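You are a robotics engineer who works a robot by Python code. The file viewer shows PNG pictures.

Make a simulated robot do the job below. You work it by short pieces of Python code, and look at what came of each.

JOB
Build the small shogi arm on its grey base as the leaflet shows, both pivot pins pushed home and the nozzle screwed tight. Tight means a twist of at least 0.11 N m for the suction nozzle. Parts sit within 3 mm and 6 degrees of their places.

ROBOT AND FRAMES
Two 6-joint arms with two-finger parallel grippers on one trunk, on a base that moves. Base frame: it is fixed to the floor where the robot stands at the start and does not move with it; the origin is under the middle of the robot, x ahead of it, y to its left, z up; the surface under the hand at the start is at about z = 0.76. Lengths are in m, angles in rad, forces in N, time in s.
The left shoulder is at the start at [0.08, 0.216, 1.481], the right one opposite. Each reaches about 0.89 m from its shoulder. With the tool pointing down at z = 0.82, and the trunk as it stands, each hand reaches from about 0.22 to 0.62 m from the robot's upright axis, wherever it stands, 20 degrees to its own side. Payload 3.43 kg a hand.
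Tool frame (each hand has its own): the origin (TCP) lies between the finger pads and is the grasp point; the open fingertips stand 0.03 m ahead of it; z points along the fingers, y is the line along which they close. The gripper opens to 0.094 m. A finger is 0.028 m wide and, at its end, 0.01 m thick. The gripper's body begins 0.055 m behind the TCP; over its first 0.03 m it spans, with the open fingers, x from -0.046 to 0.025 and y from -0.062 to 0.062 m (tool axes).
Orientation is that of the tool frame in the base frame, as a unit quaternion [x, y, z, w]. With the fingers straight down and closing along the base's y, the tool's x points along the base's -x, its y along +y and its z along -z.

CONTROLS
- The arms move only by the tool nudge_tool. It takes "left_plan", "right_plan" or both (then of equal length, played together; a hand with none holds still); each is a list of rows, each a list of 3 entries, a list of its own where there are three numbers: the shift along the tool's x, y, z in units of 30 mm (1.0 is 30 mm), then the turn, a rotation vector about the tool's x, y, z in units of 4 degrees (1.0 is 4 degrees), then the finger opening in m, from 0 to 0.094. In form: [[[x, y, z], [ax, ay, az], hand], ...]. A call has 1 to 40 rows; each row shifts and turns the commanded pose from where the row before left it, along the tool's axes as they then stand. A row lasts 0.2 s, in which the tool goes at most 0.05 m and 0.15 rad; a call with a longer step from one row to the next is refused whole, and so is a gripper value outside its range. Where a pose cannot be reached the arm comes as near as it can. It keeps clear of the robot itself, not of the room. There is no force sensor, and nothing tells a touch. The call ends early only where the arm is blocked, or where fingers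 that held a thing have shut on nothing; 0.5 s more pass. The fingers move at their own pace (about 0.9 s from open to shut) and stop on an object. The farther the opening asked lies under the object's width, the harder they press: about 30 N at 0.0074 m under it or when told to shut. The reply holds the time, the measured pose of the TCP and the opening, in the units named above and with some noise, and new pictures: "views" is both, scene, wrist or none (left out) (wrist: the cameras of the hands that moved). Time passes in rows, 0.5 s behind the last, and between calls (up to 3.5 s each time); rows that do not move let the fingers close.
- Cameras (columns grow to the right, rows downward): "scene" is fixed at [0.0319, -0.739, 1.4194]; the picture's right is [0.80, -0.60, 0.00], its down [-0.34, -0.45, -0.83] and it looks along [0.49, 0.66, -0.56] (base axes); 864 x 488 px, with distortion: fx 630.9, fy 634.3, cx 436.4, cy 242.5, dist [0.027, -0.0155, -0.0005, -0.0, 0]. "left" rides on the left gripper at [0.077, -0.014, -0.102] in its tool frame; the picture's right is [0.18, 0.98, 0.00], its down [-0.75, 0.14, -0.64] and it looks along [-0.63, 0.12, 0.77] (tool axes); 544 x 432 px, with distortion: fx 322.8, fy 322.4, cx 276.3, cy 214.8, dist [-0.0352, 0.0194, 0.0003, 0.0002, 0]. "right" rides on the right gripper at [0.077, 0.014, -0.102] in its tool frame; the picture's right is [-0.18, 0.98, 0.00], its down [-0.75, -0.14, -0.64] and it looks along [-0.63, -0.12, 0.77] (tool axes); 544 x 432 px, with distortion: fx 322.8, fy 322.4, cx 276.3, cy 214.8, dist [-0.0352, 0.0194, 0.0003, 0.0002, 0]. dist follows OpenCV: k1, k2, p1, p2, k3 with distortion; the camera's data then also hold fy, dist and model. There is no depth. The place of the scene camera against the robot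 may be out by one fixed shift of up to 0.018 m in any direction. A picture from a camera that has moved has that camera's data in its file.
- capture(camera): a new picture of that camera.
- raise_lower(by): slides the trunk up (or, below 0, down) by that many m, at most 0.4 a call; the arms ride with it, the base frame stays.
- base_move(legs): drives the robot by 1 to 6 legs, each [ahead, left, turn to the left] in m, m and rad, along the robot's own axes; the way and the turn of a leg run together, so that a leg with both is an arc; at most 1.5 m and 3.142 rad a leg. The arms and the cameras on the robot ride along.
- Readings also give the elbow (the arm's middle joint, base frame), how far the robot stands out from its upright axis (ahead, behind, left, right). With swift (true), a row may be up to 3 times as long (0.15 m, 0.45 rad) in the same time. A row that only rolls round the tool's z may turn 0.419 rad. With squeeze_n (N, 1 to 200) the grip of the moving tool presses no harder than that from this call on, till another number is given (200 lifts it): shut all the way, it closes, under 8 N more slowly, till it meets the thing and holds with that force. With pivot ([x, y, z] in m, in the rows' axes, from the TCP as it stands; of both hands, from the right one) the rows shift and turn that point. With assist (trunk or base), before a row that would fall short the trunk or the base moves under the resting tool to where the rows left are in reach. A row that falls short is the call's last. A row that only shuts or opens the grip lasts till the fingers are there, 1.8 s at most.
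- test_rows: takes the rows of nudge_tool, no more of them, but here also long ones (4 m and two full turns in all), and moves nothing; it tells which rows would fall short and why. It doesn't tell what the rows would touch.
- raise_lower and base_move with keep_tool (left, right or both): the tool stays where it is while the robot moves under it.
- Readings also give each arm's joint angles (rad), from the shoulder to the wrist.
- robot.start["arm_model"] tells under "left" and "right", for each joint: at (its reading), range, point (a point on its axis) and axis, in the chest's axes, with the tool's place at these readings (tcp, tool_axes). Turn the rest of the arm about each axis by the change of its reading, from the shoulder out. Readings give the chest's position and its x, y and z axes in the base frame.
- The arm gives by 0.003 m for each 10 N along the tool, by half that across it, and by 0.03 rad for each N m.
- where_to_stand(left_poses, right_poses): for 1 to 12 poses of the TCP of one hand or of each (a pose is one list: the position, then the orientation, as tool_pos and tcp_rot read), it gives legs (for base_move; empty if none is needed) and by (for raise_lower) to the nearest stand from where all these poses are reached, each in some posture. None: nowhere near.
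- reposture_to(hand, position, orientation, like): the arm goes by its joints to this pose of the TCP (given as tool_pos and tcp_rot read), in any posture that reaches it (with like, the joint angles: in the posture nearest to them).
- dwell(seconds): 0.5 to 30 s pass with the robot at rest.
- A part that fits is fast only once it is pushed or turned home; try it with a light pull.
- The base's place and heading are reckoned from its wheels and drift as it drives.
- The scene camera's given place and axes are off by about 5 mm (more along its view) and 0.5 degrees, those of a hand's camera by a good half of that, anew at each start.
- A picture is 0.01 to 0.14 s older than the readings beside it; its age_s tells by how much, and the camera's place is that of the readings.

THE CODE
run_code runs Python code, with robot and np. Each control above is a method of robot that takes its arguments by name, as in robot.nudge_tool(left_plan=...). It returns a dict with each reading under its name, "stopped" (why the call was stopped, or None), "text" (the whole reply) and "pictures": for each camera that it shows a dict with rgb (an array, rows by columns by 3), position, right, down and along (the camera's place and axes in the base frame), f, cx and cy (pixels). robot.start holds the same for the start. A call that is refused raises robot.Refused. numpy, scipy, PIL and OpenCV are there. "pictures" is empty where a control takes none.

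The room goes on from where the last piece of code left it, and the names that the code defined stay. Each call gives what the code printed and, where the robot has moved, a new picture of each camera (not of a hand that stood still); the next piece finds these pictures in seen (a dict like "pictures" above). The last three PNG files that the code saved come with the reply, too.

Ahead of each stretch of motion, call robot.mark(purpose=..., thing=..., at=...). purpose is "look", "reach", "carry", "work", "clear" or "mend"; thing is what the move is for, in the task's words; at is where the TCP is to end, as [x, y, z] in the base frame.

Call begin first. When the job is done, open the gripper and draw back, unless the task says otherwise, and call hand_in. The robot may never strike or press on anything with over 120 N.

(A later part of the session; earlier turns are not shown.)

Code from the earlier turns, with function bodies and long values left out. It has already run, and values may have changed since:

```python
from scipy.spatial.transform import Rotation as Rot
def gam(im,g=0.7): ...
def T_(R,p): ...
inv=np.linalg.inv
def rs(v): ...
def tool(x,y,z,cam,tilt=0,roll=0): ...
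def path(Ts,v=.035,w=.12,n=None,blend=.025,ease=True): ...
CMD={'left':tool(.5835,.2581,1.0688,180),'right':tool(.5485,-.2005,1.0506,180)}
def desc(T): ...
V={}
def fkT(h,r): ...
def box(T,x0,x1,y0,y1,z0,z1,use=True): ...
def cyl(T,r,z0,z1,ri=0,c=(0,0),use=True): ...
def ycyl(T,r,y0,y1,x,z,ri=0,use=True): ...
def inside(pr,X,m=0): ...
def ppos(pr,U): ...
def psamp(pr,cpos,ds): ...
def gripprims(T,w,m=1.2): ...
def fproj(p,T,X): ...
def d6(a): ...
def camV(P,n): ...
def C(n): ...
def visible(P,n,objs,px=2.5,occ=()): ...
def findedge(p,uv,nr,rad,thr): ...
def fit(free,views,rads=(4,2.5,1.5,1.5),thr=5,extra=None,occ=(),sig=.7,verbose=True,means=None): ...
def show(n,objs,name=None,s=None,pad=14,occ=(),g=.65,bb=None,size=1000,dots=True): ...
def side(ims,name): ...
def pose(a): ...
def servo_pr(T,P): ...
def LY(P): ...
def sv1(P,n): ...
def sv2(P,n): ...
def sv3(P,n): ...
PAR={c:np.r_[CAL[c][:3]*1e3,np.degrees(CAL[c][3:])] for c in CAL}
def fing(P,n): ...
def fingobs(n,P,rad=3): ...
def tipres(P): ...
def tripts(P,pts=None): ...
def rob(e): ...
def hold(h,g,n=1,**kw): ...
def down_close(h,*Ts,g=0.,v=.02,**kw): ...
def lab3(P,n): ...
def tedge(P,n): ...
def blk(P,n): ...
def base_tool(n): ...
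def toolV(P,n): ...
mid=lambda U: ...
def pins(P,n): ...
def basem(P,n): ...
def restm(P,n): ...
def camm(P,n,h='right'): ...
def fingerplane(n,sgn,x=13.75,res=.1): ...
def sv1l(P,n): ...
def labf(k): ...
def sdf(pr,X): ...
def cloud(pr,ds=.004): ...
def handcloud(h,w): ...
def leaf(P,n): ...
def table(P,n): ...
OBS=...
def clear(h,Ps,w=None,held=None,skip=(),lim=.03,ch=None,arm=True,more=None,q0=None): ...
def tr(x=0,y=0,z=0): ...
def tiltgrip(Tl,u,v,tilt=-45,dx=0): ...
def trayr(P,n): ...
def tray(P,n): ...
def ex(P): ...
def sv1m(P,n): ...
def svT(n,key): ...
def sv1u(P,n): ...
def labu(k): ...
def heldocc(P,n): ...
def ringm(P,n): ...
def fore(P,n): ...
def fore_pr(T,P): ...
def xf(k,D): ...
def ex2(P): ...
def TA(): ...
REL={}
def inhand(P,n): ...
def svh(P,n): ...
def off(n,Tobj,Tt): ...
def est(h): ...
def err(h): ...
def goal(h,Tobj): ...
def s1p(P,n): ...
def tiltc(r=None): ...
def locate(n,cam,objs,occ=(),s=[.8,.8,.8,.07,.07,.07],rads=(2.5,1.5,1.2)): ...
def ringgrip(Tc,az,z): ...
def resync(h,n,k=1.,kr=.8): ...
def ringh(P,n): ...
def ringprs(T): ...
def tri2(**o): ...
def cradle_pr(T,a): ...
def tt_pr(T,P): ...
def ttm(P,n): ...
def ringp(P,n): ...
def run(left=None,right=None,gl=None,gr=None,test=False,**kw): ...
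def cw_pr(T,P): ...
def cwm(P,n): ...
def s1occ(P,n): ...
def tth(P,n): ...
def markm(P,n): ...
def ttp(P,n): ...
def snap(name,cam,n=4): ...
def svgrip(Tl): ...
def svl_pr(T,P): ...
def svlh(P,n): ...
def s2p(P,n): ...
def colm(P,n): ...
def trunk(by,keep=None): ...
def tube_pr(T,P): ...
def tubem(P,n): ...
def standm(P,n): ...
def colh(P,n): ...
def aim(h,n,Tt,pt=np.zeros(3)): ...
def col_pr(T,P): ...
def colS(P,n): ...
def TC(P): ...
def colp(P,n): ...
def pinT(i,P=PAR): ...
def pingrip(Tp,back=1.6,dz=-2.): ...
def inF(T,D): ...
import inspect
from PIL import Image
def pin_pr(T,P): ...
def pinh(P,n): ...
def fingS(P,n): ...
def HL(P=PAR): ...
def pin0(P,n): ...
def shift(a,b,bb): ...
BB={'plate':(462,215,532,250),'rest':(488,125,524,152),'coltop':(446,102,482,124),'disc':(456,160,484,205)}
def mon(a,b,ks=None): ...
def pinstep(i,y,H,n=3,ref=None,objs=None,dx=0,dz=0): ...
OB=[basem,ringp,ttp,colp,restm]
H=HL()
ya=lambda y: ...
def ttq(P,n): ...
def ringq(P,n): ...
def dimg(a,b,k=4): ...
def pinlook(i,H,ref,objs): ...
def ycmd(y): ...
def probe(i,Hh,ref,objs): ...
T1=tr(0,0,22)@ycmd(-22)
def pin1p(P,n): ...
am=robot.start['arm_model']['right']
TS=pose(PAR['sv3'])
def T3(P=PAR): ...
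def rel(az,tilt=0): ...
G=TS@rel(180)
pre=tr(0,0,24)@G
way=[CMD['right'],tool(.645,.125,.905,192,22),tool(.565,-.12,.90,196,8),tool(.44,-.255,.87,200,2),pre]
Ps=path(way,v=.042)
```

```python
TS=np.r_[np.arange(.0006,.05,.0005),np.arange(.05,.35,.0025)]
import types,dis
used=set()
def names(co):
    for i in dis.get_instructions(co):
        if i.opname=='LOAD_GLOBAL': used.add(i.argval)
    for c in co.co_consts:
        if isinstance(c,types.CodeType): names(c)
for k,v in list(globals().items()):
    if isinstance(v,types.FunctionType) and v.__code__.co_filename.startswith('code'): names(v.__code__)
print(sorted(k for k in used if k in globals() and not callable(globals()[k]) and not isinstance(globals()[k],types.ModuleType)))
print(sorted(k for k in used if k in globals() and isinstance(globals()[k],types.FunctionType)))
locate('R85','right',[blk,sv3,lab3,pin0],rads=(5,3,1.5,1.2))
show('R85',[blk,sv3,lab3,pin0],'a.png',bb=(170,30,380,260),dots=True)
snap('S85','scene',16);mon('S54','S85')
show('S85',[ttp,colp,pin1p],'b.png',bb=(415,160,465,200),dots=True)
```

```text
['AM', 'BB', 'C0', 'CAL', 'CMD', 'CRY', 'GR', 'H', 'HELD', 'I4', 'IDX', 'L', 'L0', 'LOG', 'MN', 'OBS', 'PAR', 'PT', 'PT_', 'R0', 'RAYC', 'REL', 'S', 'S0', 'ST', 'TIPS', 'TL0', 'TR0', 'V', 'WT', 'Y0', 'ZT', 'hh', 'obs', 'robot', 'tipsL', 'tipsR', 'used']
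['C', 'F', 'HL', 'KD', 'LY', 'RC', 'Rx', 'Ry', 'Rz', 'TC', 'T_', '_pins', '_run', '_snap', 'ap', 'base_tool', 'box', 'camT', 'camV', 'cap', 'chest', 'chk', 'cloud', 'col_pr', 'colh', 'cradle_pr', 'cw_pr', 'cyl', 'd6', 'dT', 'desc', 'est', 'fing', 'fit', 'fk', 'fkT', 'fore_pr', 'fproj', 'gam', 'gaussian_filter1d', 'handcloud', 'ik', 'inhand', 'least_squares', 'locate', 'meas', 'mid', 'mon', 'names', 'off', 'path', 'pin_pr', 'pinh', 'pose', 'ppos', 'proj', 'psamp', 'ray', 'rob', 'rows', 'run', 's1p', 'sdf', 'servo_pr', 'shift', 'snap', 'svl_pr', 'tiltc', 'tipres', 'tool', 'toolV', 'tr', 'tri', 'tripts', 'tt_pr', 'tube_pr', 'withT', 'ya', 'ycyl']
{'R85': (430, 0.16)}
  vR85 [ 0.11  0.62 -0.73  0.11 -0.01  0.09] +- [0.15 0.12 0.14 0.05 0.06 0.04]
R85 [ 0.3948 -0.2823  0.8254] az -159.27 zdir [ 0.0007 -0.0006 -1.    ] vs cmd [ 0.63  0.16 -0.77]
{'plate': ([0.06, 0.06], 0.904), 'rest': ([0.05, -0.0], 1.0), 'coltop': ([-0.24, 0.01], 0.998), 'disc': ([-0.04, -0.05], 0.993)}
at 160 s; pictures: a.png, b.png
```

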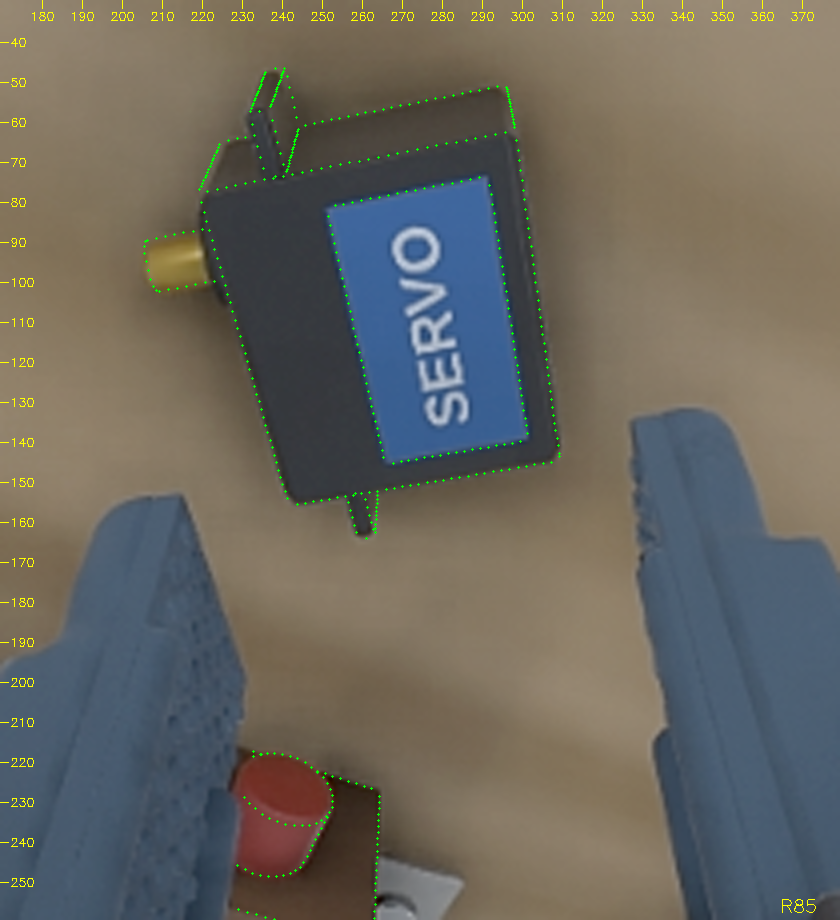

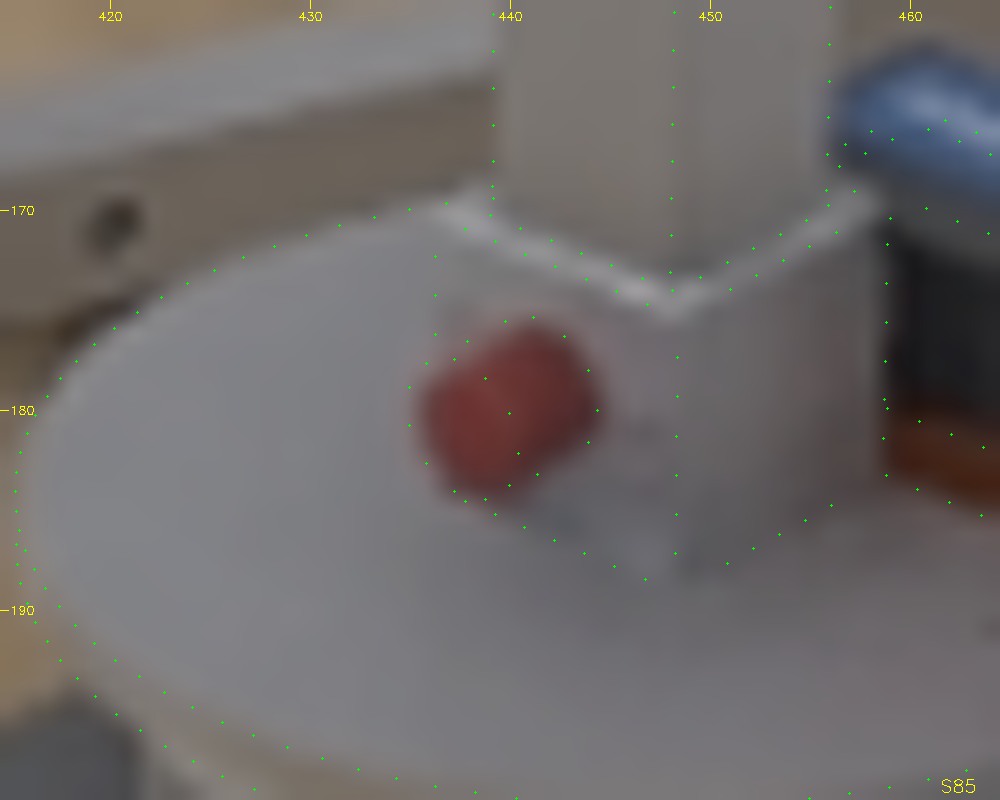

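```python
resync('right','R85',1,.3)
Tsv=pose(PAR['sv3']);G=Tsv@rel(180)
r=down_close('right',G)
snap('R86','right')
fit({'vR86':[.8,.8,.8,.07,.07,.07],'sv3':[1,1,.3,1]},{'R86':[blk,sv3,lab3,pin0]},occ=[fing],rads=(3,1.5,1.2))
REL['right']=inv(toolV(PAR,'R86'))@pose(PAR['sv3']);PAR['h']=np.zeros(6)
off(0,inv(REL['right']),rel(180))
show('R86',[blk,sv3,lab3,pin0],'a.png',bb=(170,30,380,260),dots=True)
pre=goal('right',T3()@tr(0,1.5,24))
way=[CMD['right'],tr(5,0,60)@CMD['right'],tool(.47,-.235,.93,188),tool(.60,-.09,1.03,155),tool(.72,.07,1.055,120),tr(0,0,18)@pre,pre]
Ps=path(way,v=.042);clear('right',Ps,held=svl_pr(REL['right'],PAR),skip=['sv3']);print(len(Ps));run(right=Ps,test=True)
```

```text
right rows 6 [ 0.3968 -0.2813  0.8021] az -159.27 zdir [-0.0023  0.0016 -1.    ] err mm [ 2.6  1.1 -0. ] rot [ 0.09  0.13 -0.19] w 0.0349 q [1.098, -0.075, 0.0, 1.354, -0.002, -1.281, -1.457]
t 162.0 chest [0.1764, 0.203, 1.4972] stopped None
{'R86': (405, 0.13)}
  vR86 [ 0.3  -0.15 -0.77  0.02  0.01 -0.03] +- [0.34 0.2  0.24 0.06 0.06 0.06]
  sv3 [ 374.91 -289.89  760.75   21.52] +- [0.28 0.13 0.23 0.12]
offset in target frame mm [-0.66 -0.26 -0.55] deg [-0.11  0.14  0.7 ]
clear: {'held-col': (np.float64(3.9), 19), 'held-table': (np.float64(13.4), 0), 'fing-col': (np.float64(17.5), 19), 'fing-table': (np.float64(25.2), 0)}
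  ik err 0.0003 qmin [-0.29 -0.14  1.13 -0.   -2.01 -1.46] qmax [ 1.1   0.59  1.97  0.   -1.33  1.69] last [-0.29  0.59  1.13  0.   -1.73  1.69]
20
every row is in reach
at 162 s; pictures: scene, right, a.png
```

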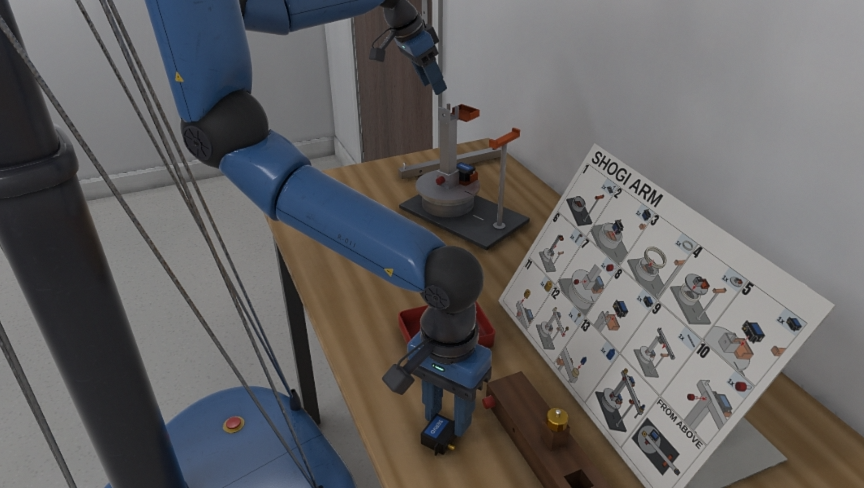

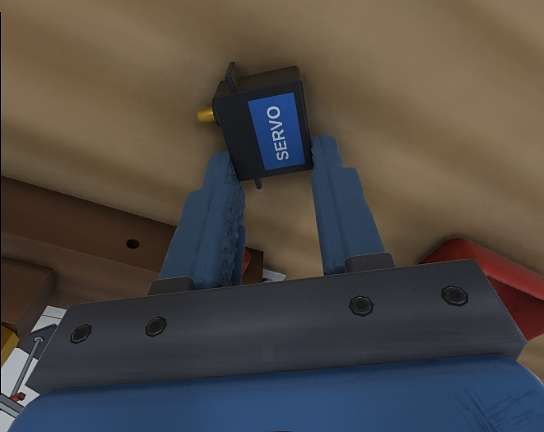

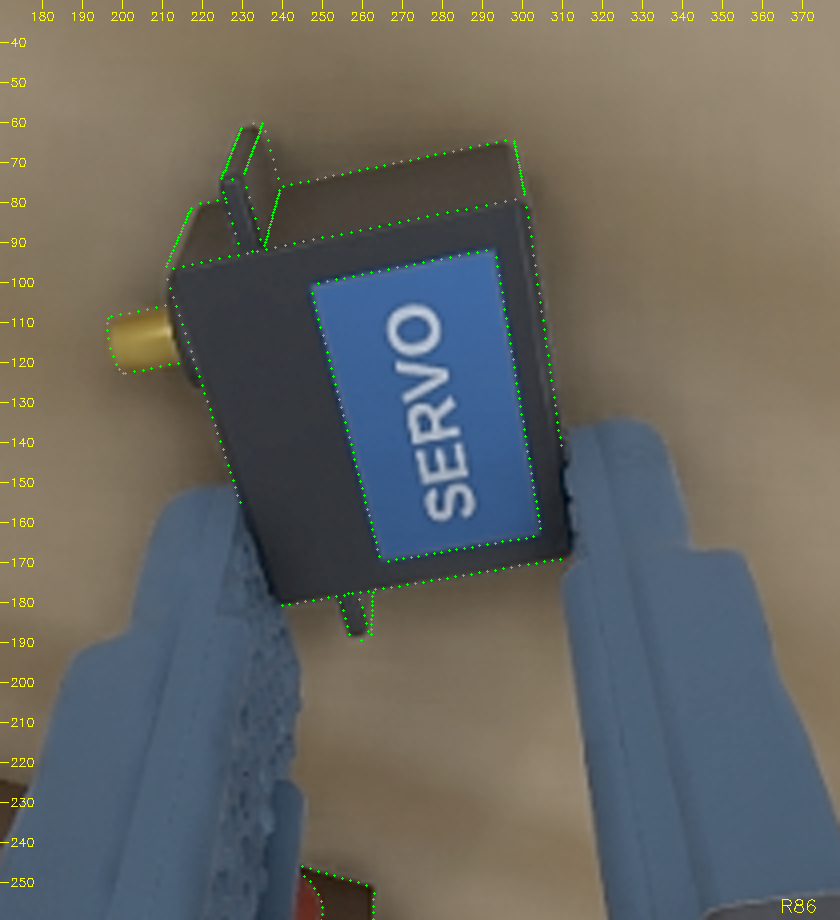

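```python
pre=goal('right',T3()@tr(0,1.5,27))
way=[CMD['right'],tr(5,0,60)@CMD['right'],tool(.475,-.235,.925,188,4),tool(.615,-.09,1.02,155,6),tool(.725,.07,1.055,120),tr(0,0,16)@pre,pre]
Ps=path(way,v=.042);clear('right',Ps,held=svl_pr(REL['right'],PAR),skip=['sv3'])
robot.mark(purpose='carry',thing='third servo',at=goal('right',T3())[:3,3].tolist())
r=run(right=Ps[:2]);snap('R87','right')
fit({'h':[1,1,1,2,2,2]},{'R87':[svlh]},occ=[fing],rads=(4,2,1.2))
assert abs(r['right_width']-.0349)<.001 and np.abs(PAR['h']).max()<2
r=run(right=Ps[2:]+[Ps[-1]]);OBS.pop('sv3')
snap('R88','right')
fit({'vR88':[.8,.8,.8,.07,.07,.07],'h':[.5,.5,.5,1,1,1],'colp':[.3,.3,.2,.2,.2,.5]},{'R88':[basem,ttp,colp,restm,svlh,s2p]},occ=[fing],rads=(4,2.5,1.5,1.2))
off(0,inhand(PAR,'R88'),T3())
show('R88',[basem,ttp,colp,restm,svlh,s2p,pin1p],'a.png',bb=(110,0,380,220),dots=True)
```

```text
clear: {'held-col': (np.float64(6.0), 19), 'held-table': (np.float64(13.5), 0), 'fing-col': (np.float64(20.0), 19), 'fing-table': (np.float64(25.3), 0)}
  ik err 0.0000 qmin [-0.29 -0.15  1.14 -0.04 -1.96 -1.46] qmax [ 1.1   0.59  1.97  0.06 -1.33  1.69] last [-0.29  0.59  1.14  0.   -1.74  1.69]
right rows 2 [ 0.3979 -0.2814  0.8433] az -159.27 zdir [-0.0004  0.002  -1.    ] err mm [ 0.   0.9 -0. ] rot [ 0.11  0.02 -0.19] w 0.0349 q [1.089, -0.11, 0.0, 1.527, 0.0, -1.417, -1.449]
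t 162.9 chest [0.1764, 0.2033, 1.4972] stopped None
{'R87': (294, 0.23)}
  h [ 0.01 -0.29 -0.01 -0.87  0.06 -0.22] +- [0.09 0.1  0.16 0.31 0.21 0.12]
right rows 19 [0.7859 0.1475 1.0283] az 100.30 zdir [-0.0059  0.0023 -1.    ] err mm [-0.1  0.5 -0.7] rot [-0.07  0.23  0.21] w 0.0349 q [-0.291, 0.595, 0.0, 1.138, 0.002, -1.737, 1.686]
t 166.8 chest [0.1769, 0.2028, 1.4972] stopped None
{'R88': (1156, 0.17)}
  vR88 [-0.14 -0.23 -0.13  0.03  0.01 -0.02] +- [0.3  0.19 0.11 0.04 0.06 0.04]
  h [ 0.15 -0.3  -0.14 -0.78  0.16 -0.02] +- [0.09 0.1  0.16 0.29 0.19 0.12]
  colp [ 0.11 -0.68  2.02  0.04  0.05 -0.06] +- [0.17 0.19 0.15 0.08 0.08 0.08]
offset in target frame mm [-0.58  0.73 25.99] deg [-1.23  0.11 -0.03]
at 167 s; pictures: scene, right, a.png
```

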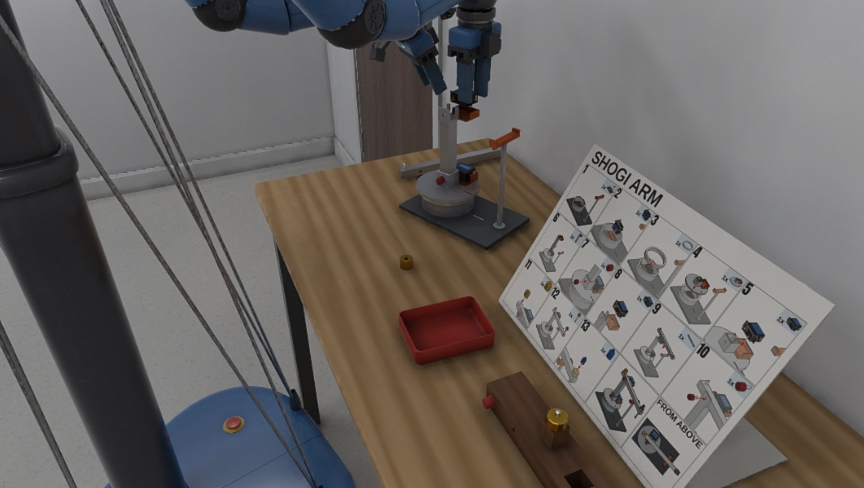

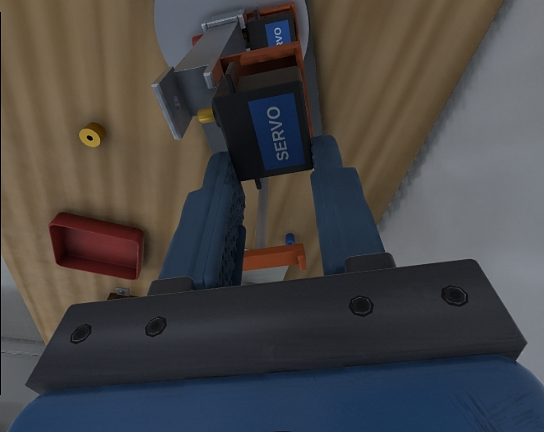

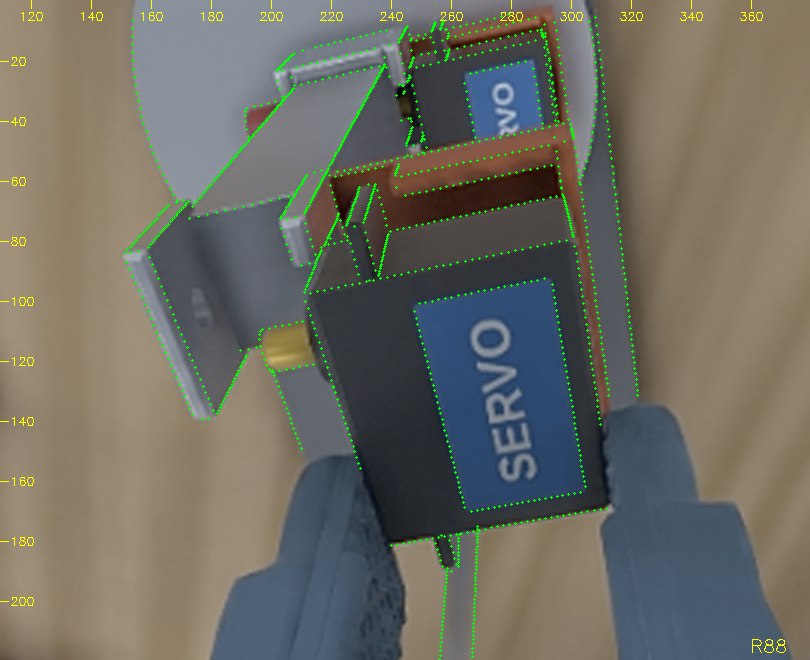

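```python
PAR['h'][3]=-.2
fit({'p1':[.3,2,.15,.01,.01,.01]},{'R84':[pin1p],'R88':[pin1p]},occ=[ttp,colp,fing],rads=(2,1.5,1.2),means={'p1':np.array([0,-1,-.3,0,0,0])}) if False else None
PAR['p1']=np.array([0,-.6,-.3,0,0,0])
show('R88',[ttp,colp,pin1p],'b.png',bb=(180,15,225,60),dots=True)
def aimR(h,n,Tt,kr=.7):
    Ti=inhand(PAR,n);Rv=(Rot.from_matrix(Tt[:3,:3])*Rot.from_matrix(Ti[:3,:3]).inv()).as_rotvec()*kr
    D=T_(np.eye(3),Tt[:3,3])@T_(Rot.from_rotvec(Rv).as_matrix(),[0,0,0])@T_(np.eye(3),-Ti[:3,3]);return D@V[n]['cmd'][h]
T1=aimR('right','R88',T3()@tr(0,-.2,11))
r=run(right=path([CMD['right'],T1],n=3,ease=False)+[T1])
snap('R89','right')
fit({'vR89':[.8,.8,.8,.07,.07,.07],'h':[.3,.3,.3,.05,.5,.5],'colp':[.2,.2,.2,.1,.1,.3]},{'R89':[basem,ttp,colp,restm,svlh,s2p]},occ=[fing],rads=(3,1.5,1.2))
off(0,inhand(PAR,'R89'),T3());print(tiltc())
show('R89',[basem,ttp,colp,restm,svlh,s2p,pin1p],'a.png',bb=(110,0,380,220),dots=True)
```

```text
right rows 4 [0.7853 0.147  1.0128] az 100.46 zdir [ 0.0097  0.0023 -1.    ] err mm [ 0.5  0.7 -1.2] rot [-0.08 -0.21  0.35] w 0.0349 q [-0.291, 0.583, 0.0, 1.114, 0.0, -1.689, 1.684]
t 167.6 chest [0.1766, 0.2028, 1.4972] stopped None
{'R89': (1184, 0.17)}
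  vR89 [ 0.16 -0.92 -0.61  0.05  0.01 -0.01] +- [0.27 0.19 0.11 0.04 0.05 0.04]
  h [ 0.14 -0.14 -0.16 -0.2   0.17  0.05] +- [0.08 0.04 0.14 0.05 0.18 0.1 ]
  colp [ 0.14 -0.75  1.69  0.08  0.05 -0.05] +- [0.12 0.13 0.14 0.06 0.06 0.07]
offset in target frame mm [ 0.07  0.45 11.89] deg [0.07 0.06 0.13]
[ 2. -1.]
at 168 s; pictures: scene, right, b.png, a.png
```

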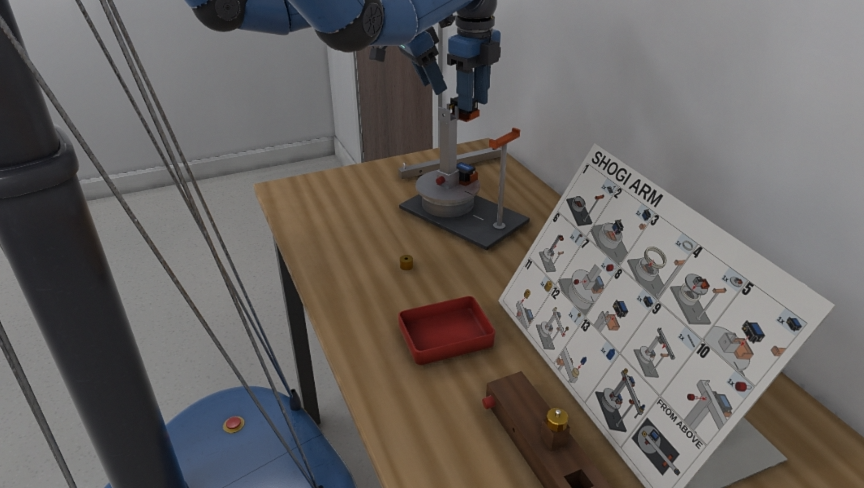

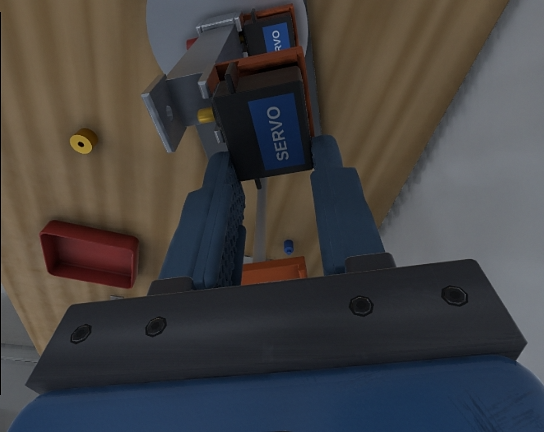

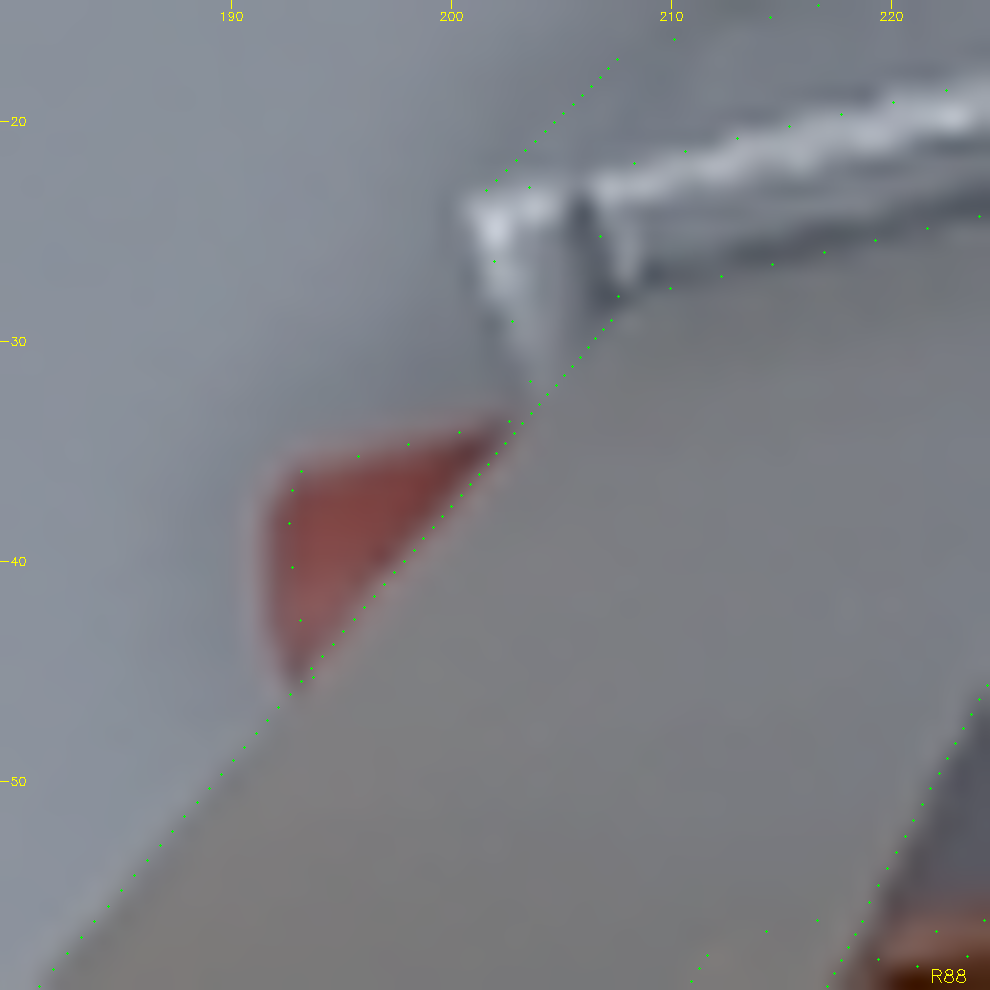

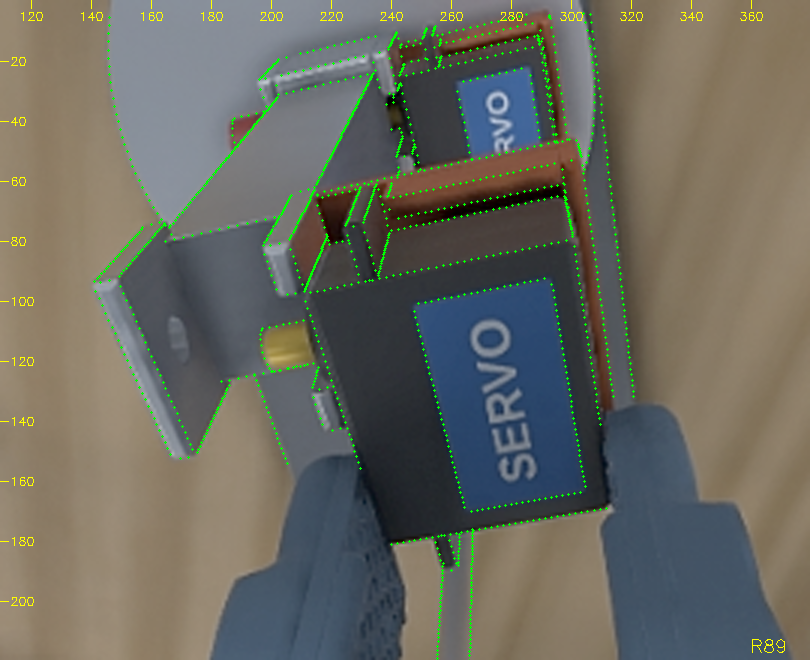

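```python
snap('S89','scene',8)
T1=aim('right','R89',T3()@tr(0,-.2,8));T2=aim('right','R89',T3()@tr(0,-.2,-1.2))
r=run(right=[T1]+path([T1,T2],n=3,ease=False)+[T2])
snap('R90','right')
fit({'vR90':[.8,.8,.8,.07,.07,.07],'h':[.3,.3,.3,.05,1,.5],'colp':[.2,.2,.2,.3,.3,.3]},{'R90':[basem,ttp,colp,restm,svlh,s2p]},occ=[fing],rads=(3,1.5,1.2))
off(0,inhand(PAR,'R90'),T3());print(tiltc())
snap('S90','scene',8);BB['fork']=(436,103,451,135);mon('S89','S90',['fork','rest','disc'])
show('R90',[basem,ttp,colp,restm,svlh,s2p,pin1p],'a.png',bb=(110,0,380,220),dots=True)
```

```text
right rows 5 [0.7854 0.1473 1.0038] az 100.39 zdir [ 0.0082  0.0036 -1.    ] err mm [1.2 1.1 2.8] rot [-0.01 -0.12  0.28] w 0.0349 q [-0.29, 0.586, 0.0, 1.073, 0.003, -1.653, 1.684]
t 169.0 chest [0.1754, 0.203, 1.4985] stopped None
{'R90': (1015, 0.21)}
  vR90 [-0.15 -0.07 -0.06 -0.   -0.01 -0.03] +- [0.28 0.21 0.14 0.04 0.06 0.04]
  h [ 0.5  -0.14 -0.65 -0.19 -0.17 -0.09] +- [0.11 0.04 0.15 0.05 0.23 0.11]
  colp [ 0.21 -0.35  1.45 -0.07  0.21  0.6 ] +- [0.14 0.16 0.17 0.08 0.08 0.1 ]
offset in target frame mm [0.05 0.64 1.59] deg [ 0.22 -0.32 -0.67]
[-3.  0.]
{'rest': ([0.01, -0.02], 1.0), 'disc': ([0.03, -0.02], 0.999), 'fork': ([-0.03, 0.77], 0.953)}
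at 169 s; pictures: scene, right, a.png
```

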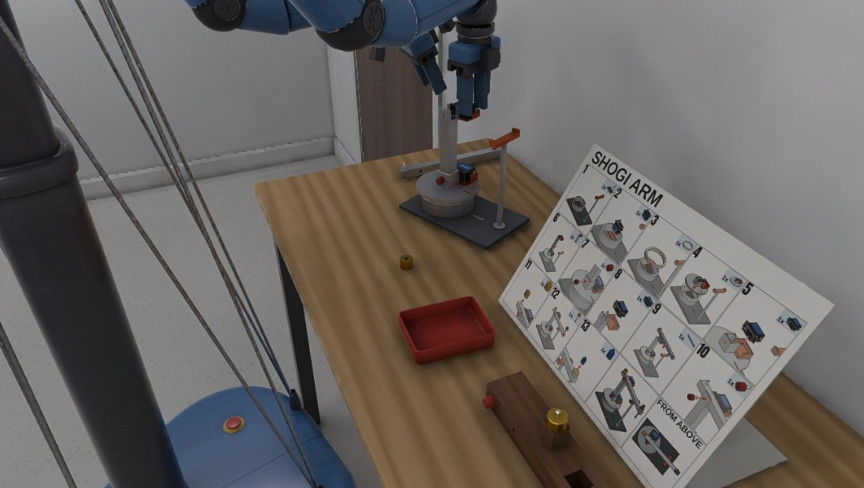

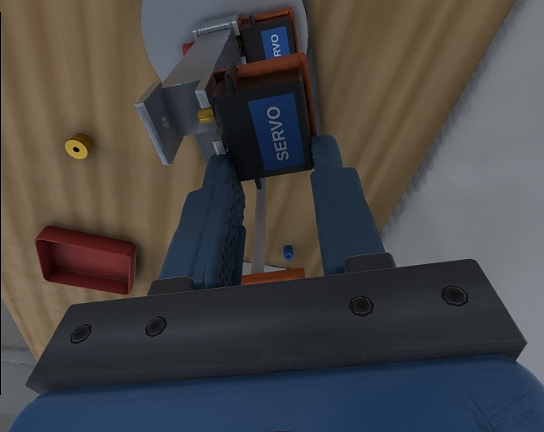

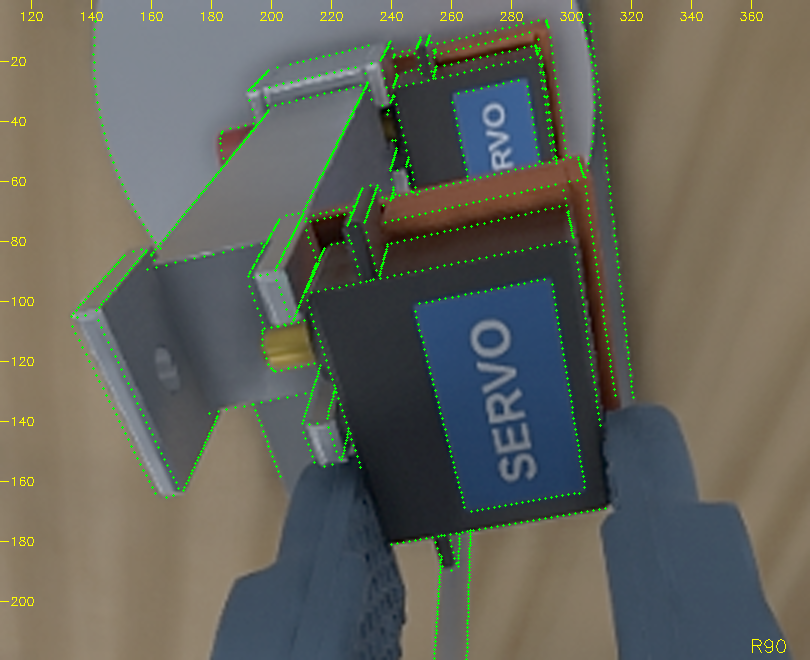

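```python
PAR['colp']=np.array([.1,-.6,1.7,-.5,.05,0.]);PAR['h']=np.array([.14,-.14,-.16,-.2,.17,.05])
for _ in range(2): fit({'vR90':[.8,.8,.8,.07,.07,.07],'h':[.3,.3,.3,.05,1,.5],'colp':[.3,.3,.3,.6,.6,.6]},{'R90':[basem,ttp,colp,restm,svlh,s2p]},occ=[fing],rads=(3,2,1.5,1.2))
off(0,inhand(PAR,'R90'),T3())
show('R90',[basem,ttp,colp,restm,svlh,s2p,pin1p],'a.png',bb=(125,30,330,200),dots=True)
Image.fromarray(dimg('S89','S90')[90:220,400:530]).resize((1040,1040),Image.BICUBIC).save('b.png')
```

```text
{'R90': (1194, 0.18)}
  vR90 [-0.15 -0.07  0.09 -0.01 -0.02 -0.04] +- [0.29 0.21 0.14 0.04 0.06 0.04]
  h [ 0.47 -0.14 -0.62 -0.19 -0.14 -0.09] +- [0.1  0.04 0.15 0.05 0.23 0.11]
  colp [ 0.04 -0.44  1.66 -0.48  0.11  0.01] +- [0.18 0.2  0.17 0.09 0.09 0.08]
{'R90': (1189, 0.18)}
  vR90 [-0.16 -0.07  0.1  -0.01 -0.02 -0.04] +- [0.29 0.21 0.14 0.04 0.06 0.04]
  h [ 0.59 -0.16 -0.81 -0.18 -0.29 -0.11] +- [0.1  0.04 0.15 0.05 0.23 0.11]
  colp [-0.03 -0.34  1.63 -0.44  0.14  0.03] +- [0.18 0.2  0.17 0.09 0.09 0.08]
offset in target frame mm [ 0.23 -0.21  1.3 ] deg [ 0.61 -0.38 -0.11]
at 169 s; pictures: a.png, b.png
```

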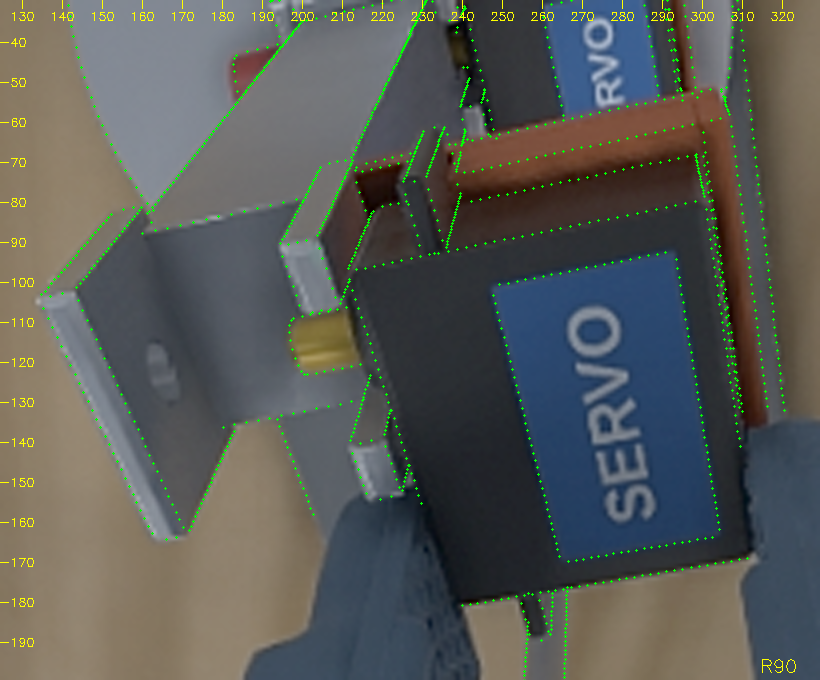

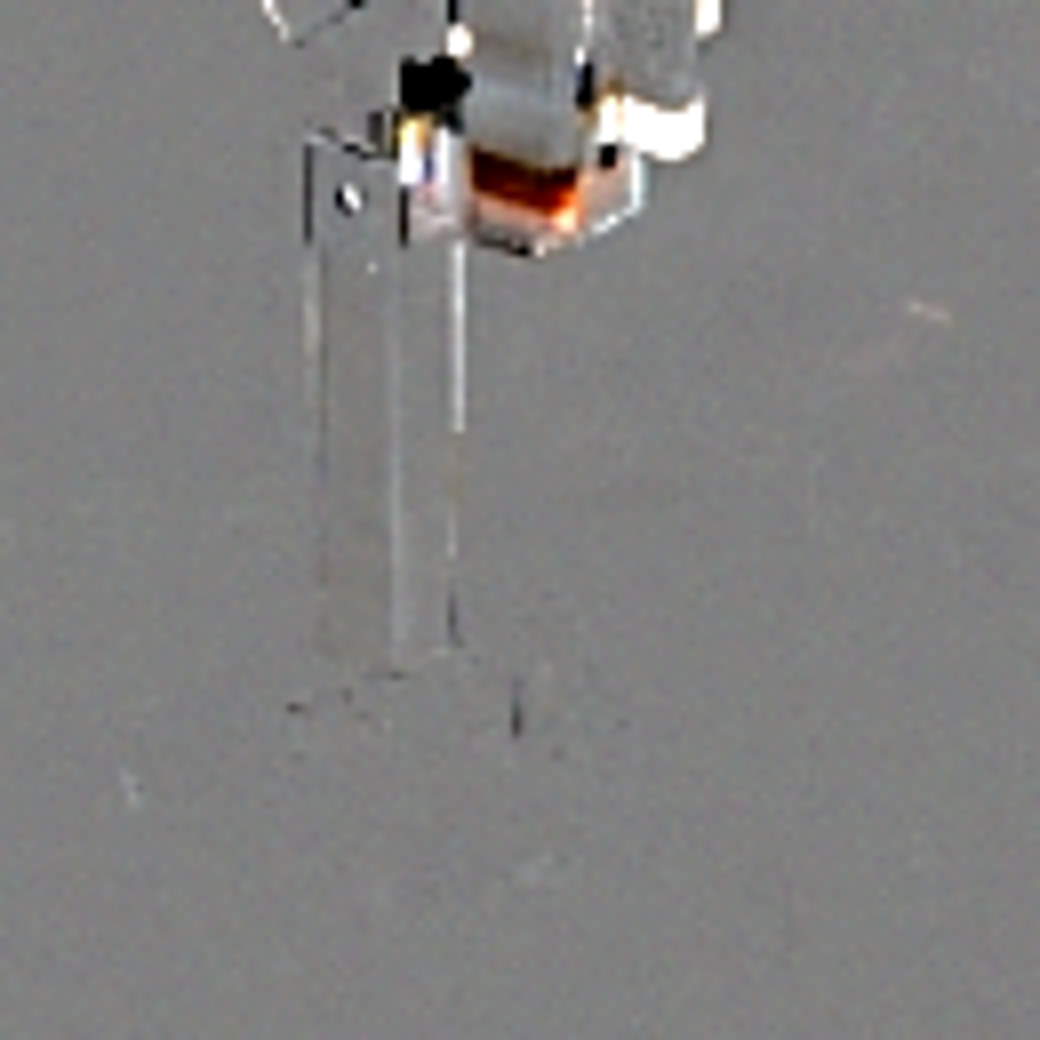

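```python
Ca=CMD['right'].copy();T1=tr(0,0,2)@Ca;T2=tr(-3,-6,38)@Ca
robot.mark(purpose='clear',thing='third servo',at=T2[:3,3].tolist())
r=run(right=[T1,T1]+path([T1,tr(0,-1,16)@Ca,T2],n=4)+[T2],gr=[0]+[.046]*6)
PAR['s3p']=np.zeros(6)
def s3p(P,n): return svl_pr(T3(P)@d6(P['s3p']),P)
snap('R91','right');PAR['colp']=np.array([.1,-.6,1.9,0,.05,0.])
for _ in range(2): fit({'vR91':[.8,.8,.8,.07,.07,.07],'s3p':[.5,.5,1,.5,.5,.5],'colp':[.3,.3,.3,.6,.6,.6]},{'R91':[basem,ttp,colp,restm,s3p,s2p]},occ=[fing],rads=(3,2,1.5,1.2))
show('R91',[basem,ttp,colp,restm,s3p,s2p,pin1p],'a.png',bb=(125,0,350,170),dots=True)
```

```text
right rows 7 [0.7805 0.1398 1.0388] az 100.39 zdir [ 0.0082  0.0036 -1.    ] err mm [-0.7 -0.4 -0.2] rot [-0.01 -0.12  0.28] w 0.046 q [-0.281, 0.569, 0.0, 1.216, 0.002, -1.775, 1.674]
t 170.8 chest [0.1764, 0.2036, 1.4978] stopped None
{'R91': (878, 0.21)}
  vR91 [-0.15 -0.13  0.26  0.03  0.03 -0.01] +- [0.27 0.18 0.13 0.03 0.05 0.04]
  s3p [ 0.61  0.19 -0.34 -0.08 -0.51 -0.01] +- [0.16 0.14 0.36 0.4  0.33 0.2 ]
  colp [ 0.81 -0.14  1.98  0.37 -0.26  0.18] +- [0.19 0.24 0.22 0.1  0.09 0.12]
{'R91': (884, 0.2)}
  vR91 [-0.17 -0.12  0.31  0.03  0.02 -0.01] +- [0.27 0.18 0.13 0.03 0.05 0.04]
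  s3p [ 0.8   0.14 -0.62 -0.21 -0.83  0.01] +- [0.16 0.14 0.36 0.4  0.34 0.2 ]
  colp [ 1.    0.01  2.01  0.43 -0.34  0.14] +- [0.19 0.24 0.22 0.1  0.09 0.11]
at 171 s; pictures: scene, right, a.png
```

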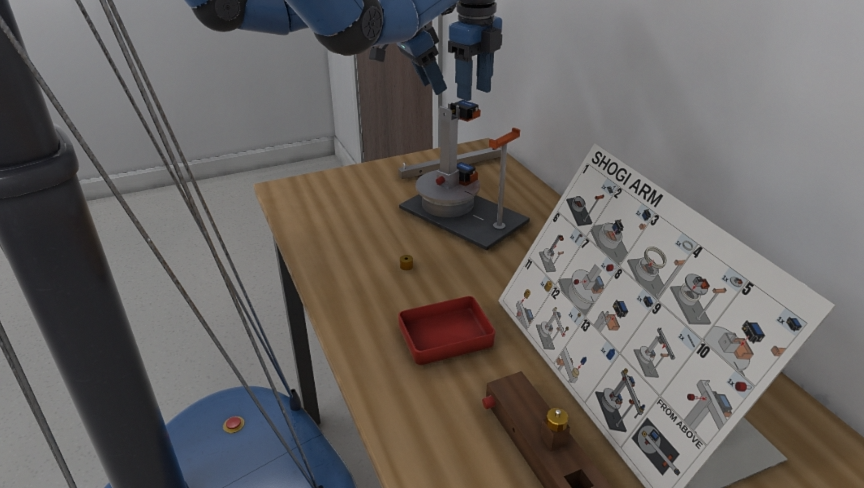

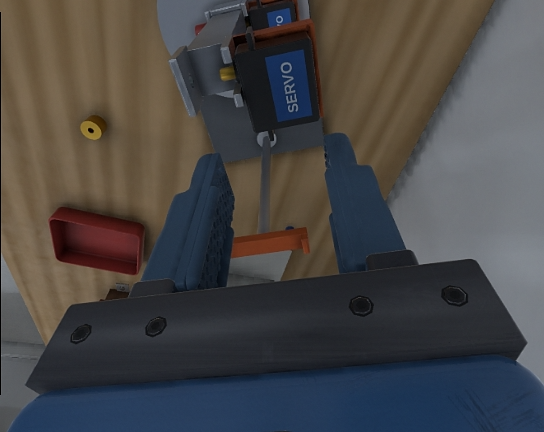

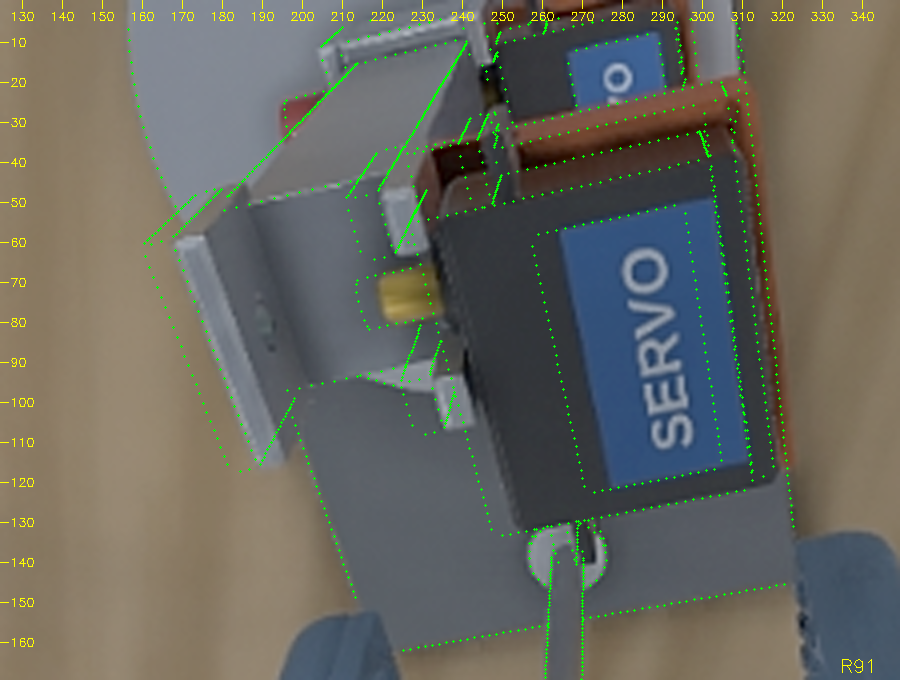

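```python
PAR['colp']=np.array([0,-.5,1.9,-1.,.05,0.]);PAR['s3p']=np.zeros(6)
for _ in range(1): fit({'vR91':[.8,.8,.8,.07,.07,.07],'s3p':[.5,.5,1,.5,.5,.5],'colp':[.3,.3,.3,.6,.6,.6]},{'R91':[basem,ttp,colp,restm,s3p,s2p]},occ=[fing],rads=(3,2,1.5,1.2))
show('R91',[basem,ttp,colp,restm,s3p,s2p,pin1p],'a.png',bb=(125,0,350,170),dots=True)
for n in ['R53','L40','L34']: pass
show('L40',[fore],'b.png',dots=True)
Image.fromarray(gam(V['R53']['rgb'][90:260,340:544],.7)).resize((1020,850),Image.BICUBIC).save('c.png')
```

```text
{'R91': (1093, 0.18)}
  vR91 [-0.18 -0.2   0.25 -0.    0.03 -0.  ] +- [0.27 0.19 0.13 0.04 0.05 0.04]
  s3p [-0.03 -0.29  1.59 -0.48 -0.11  0.06] +- [0.13 0.1  0.3  0.3  0.29 0.14]
  colp [-0.05 -0.54  1.87 -1.11  0.09 -0.09] +- [0.19 0.2  0.21 0.08 0.09 0.09]
at 171 s; pictures: a.png, b.png, c.png
```

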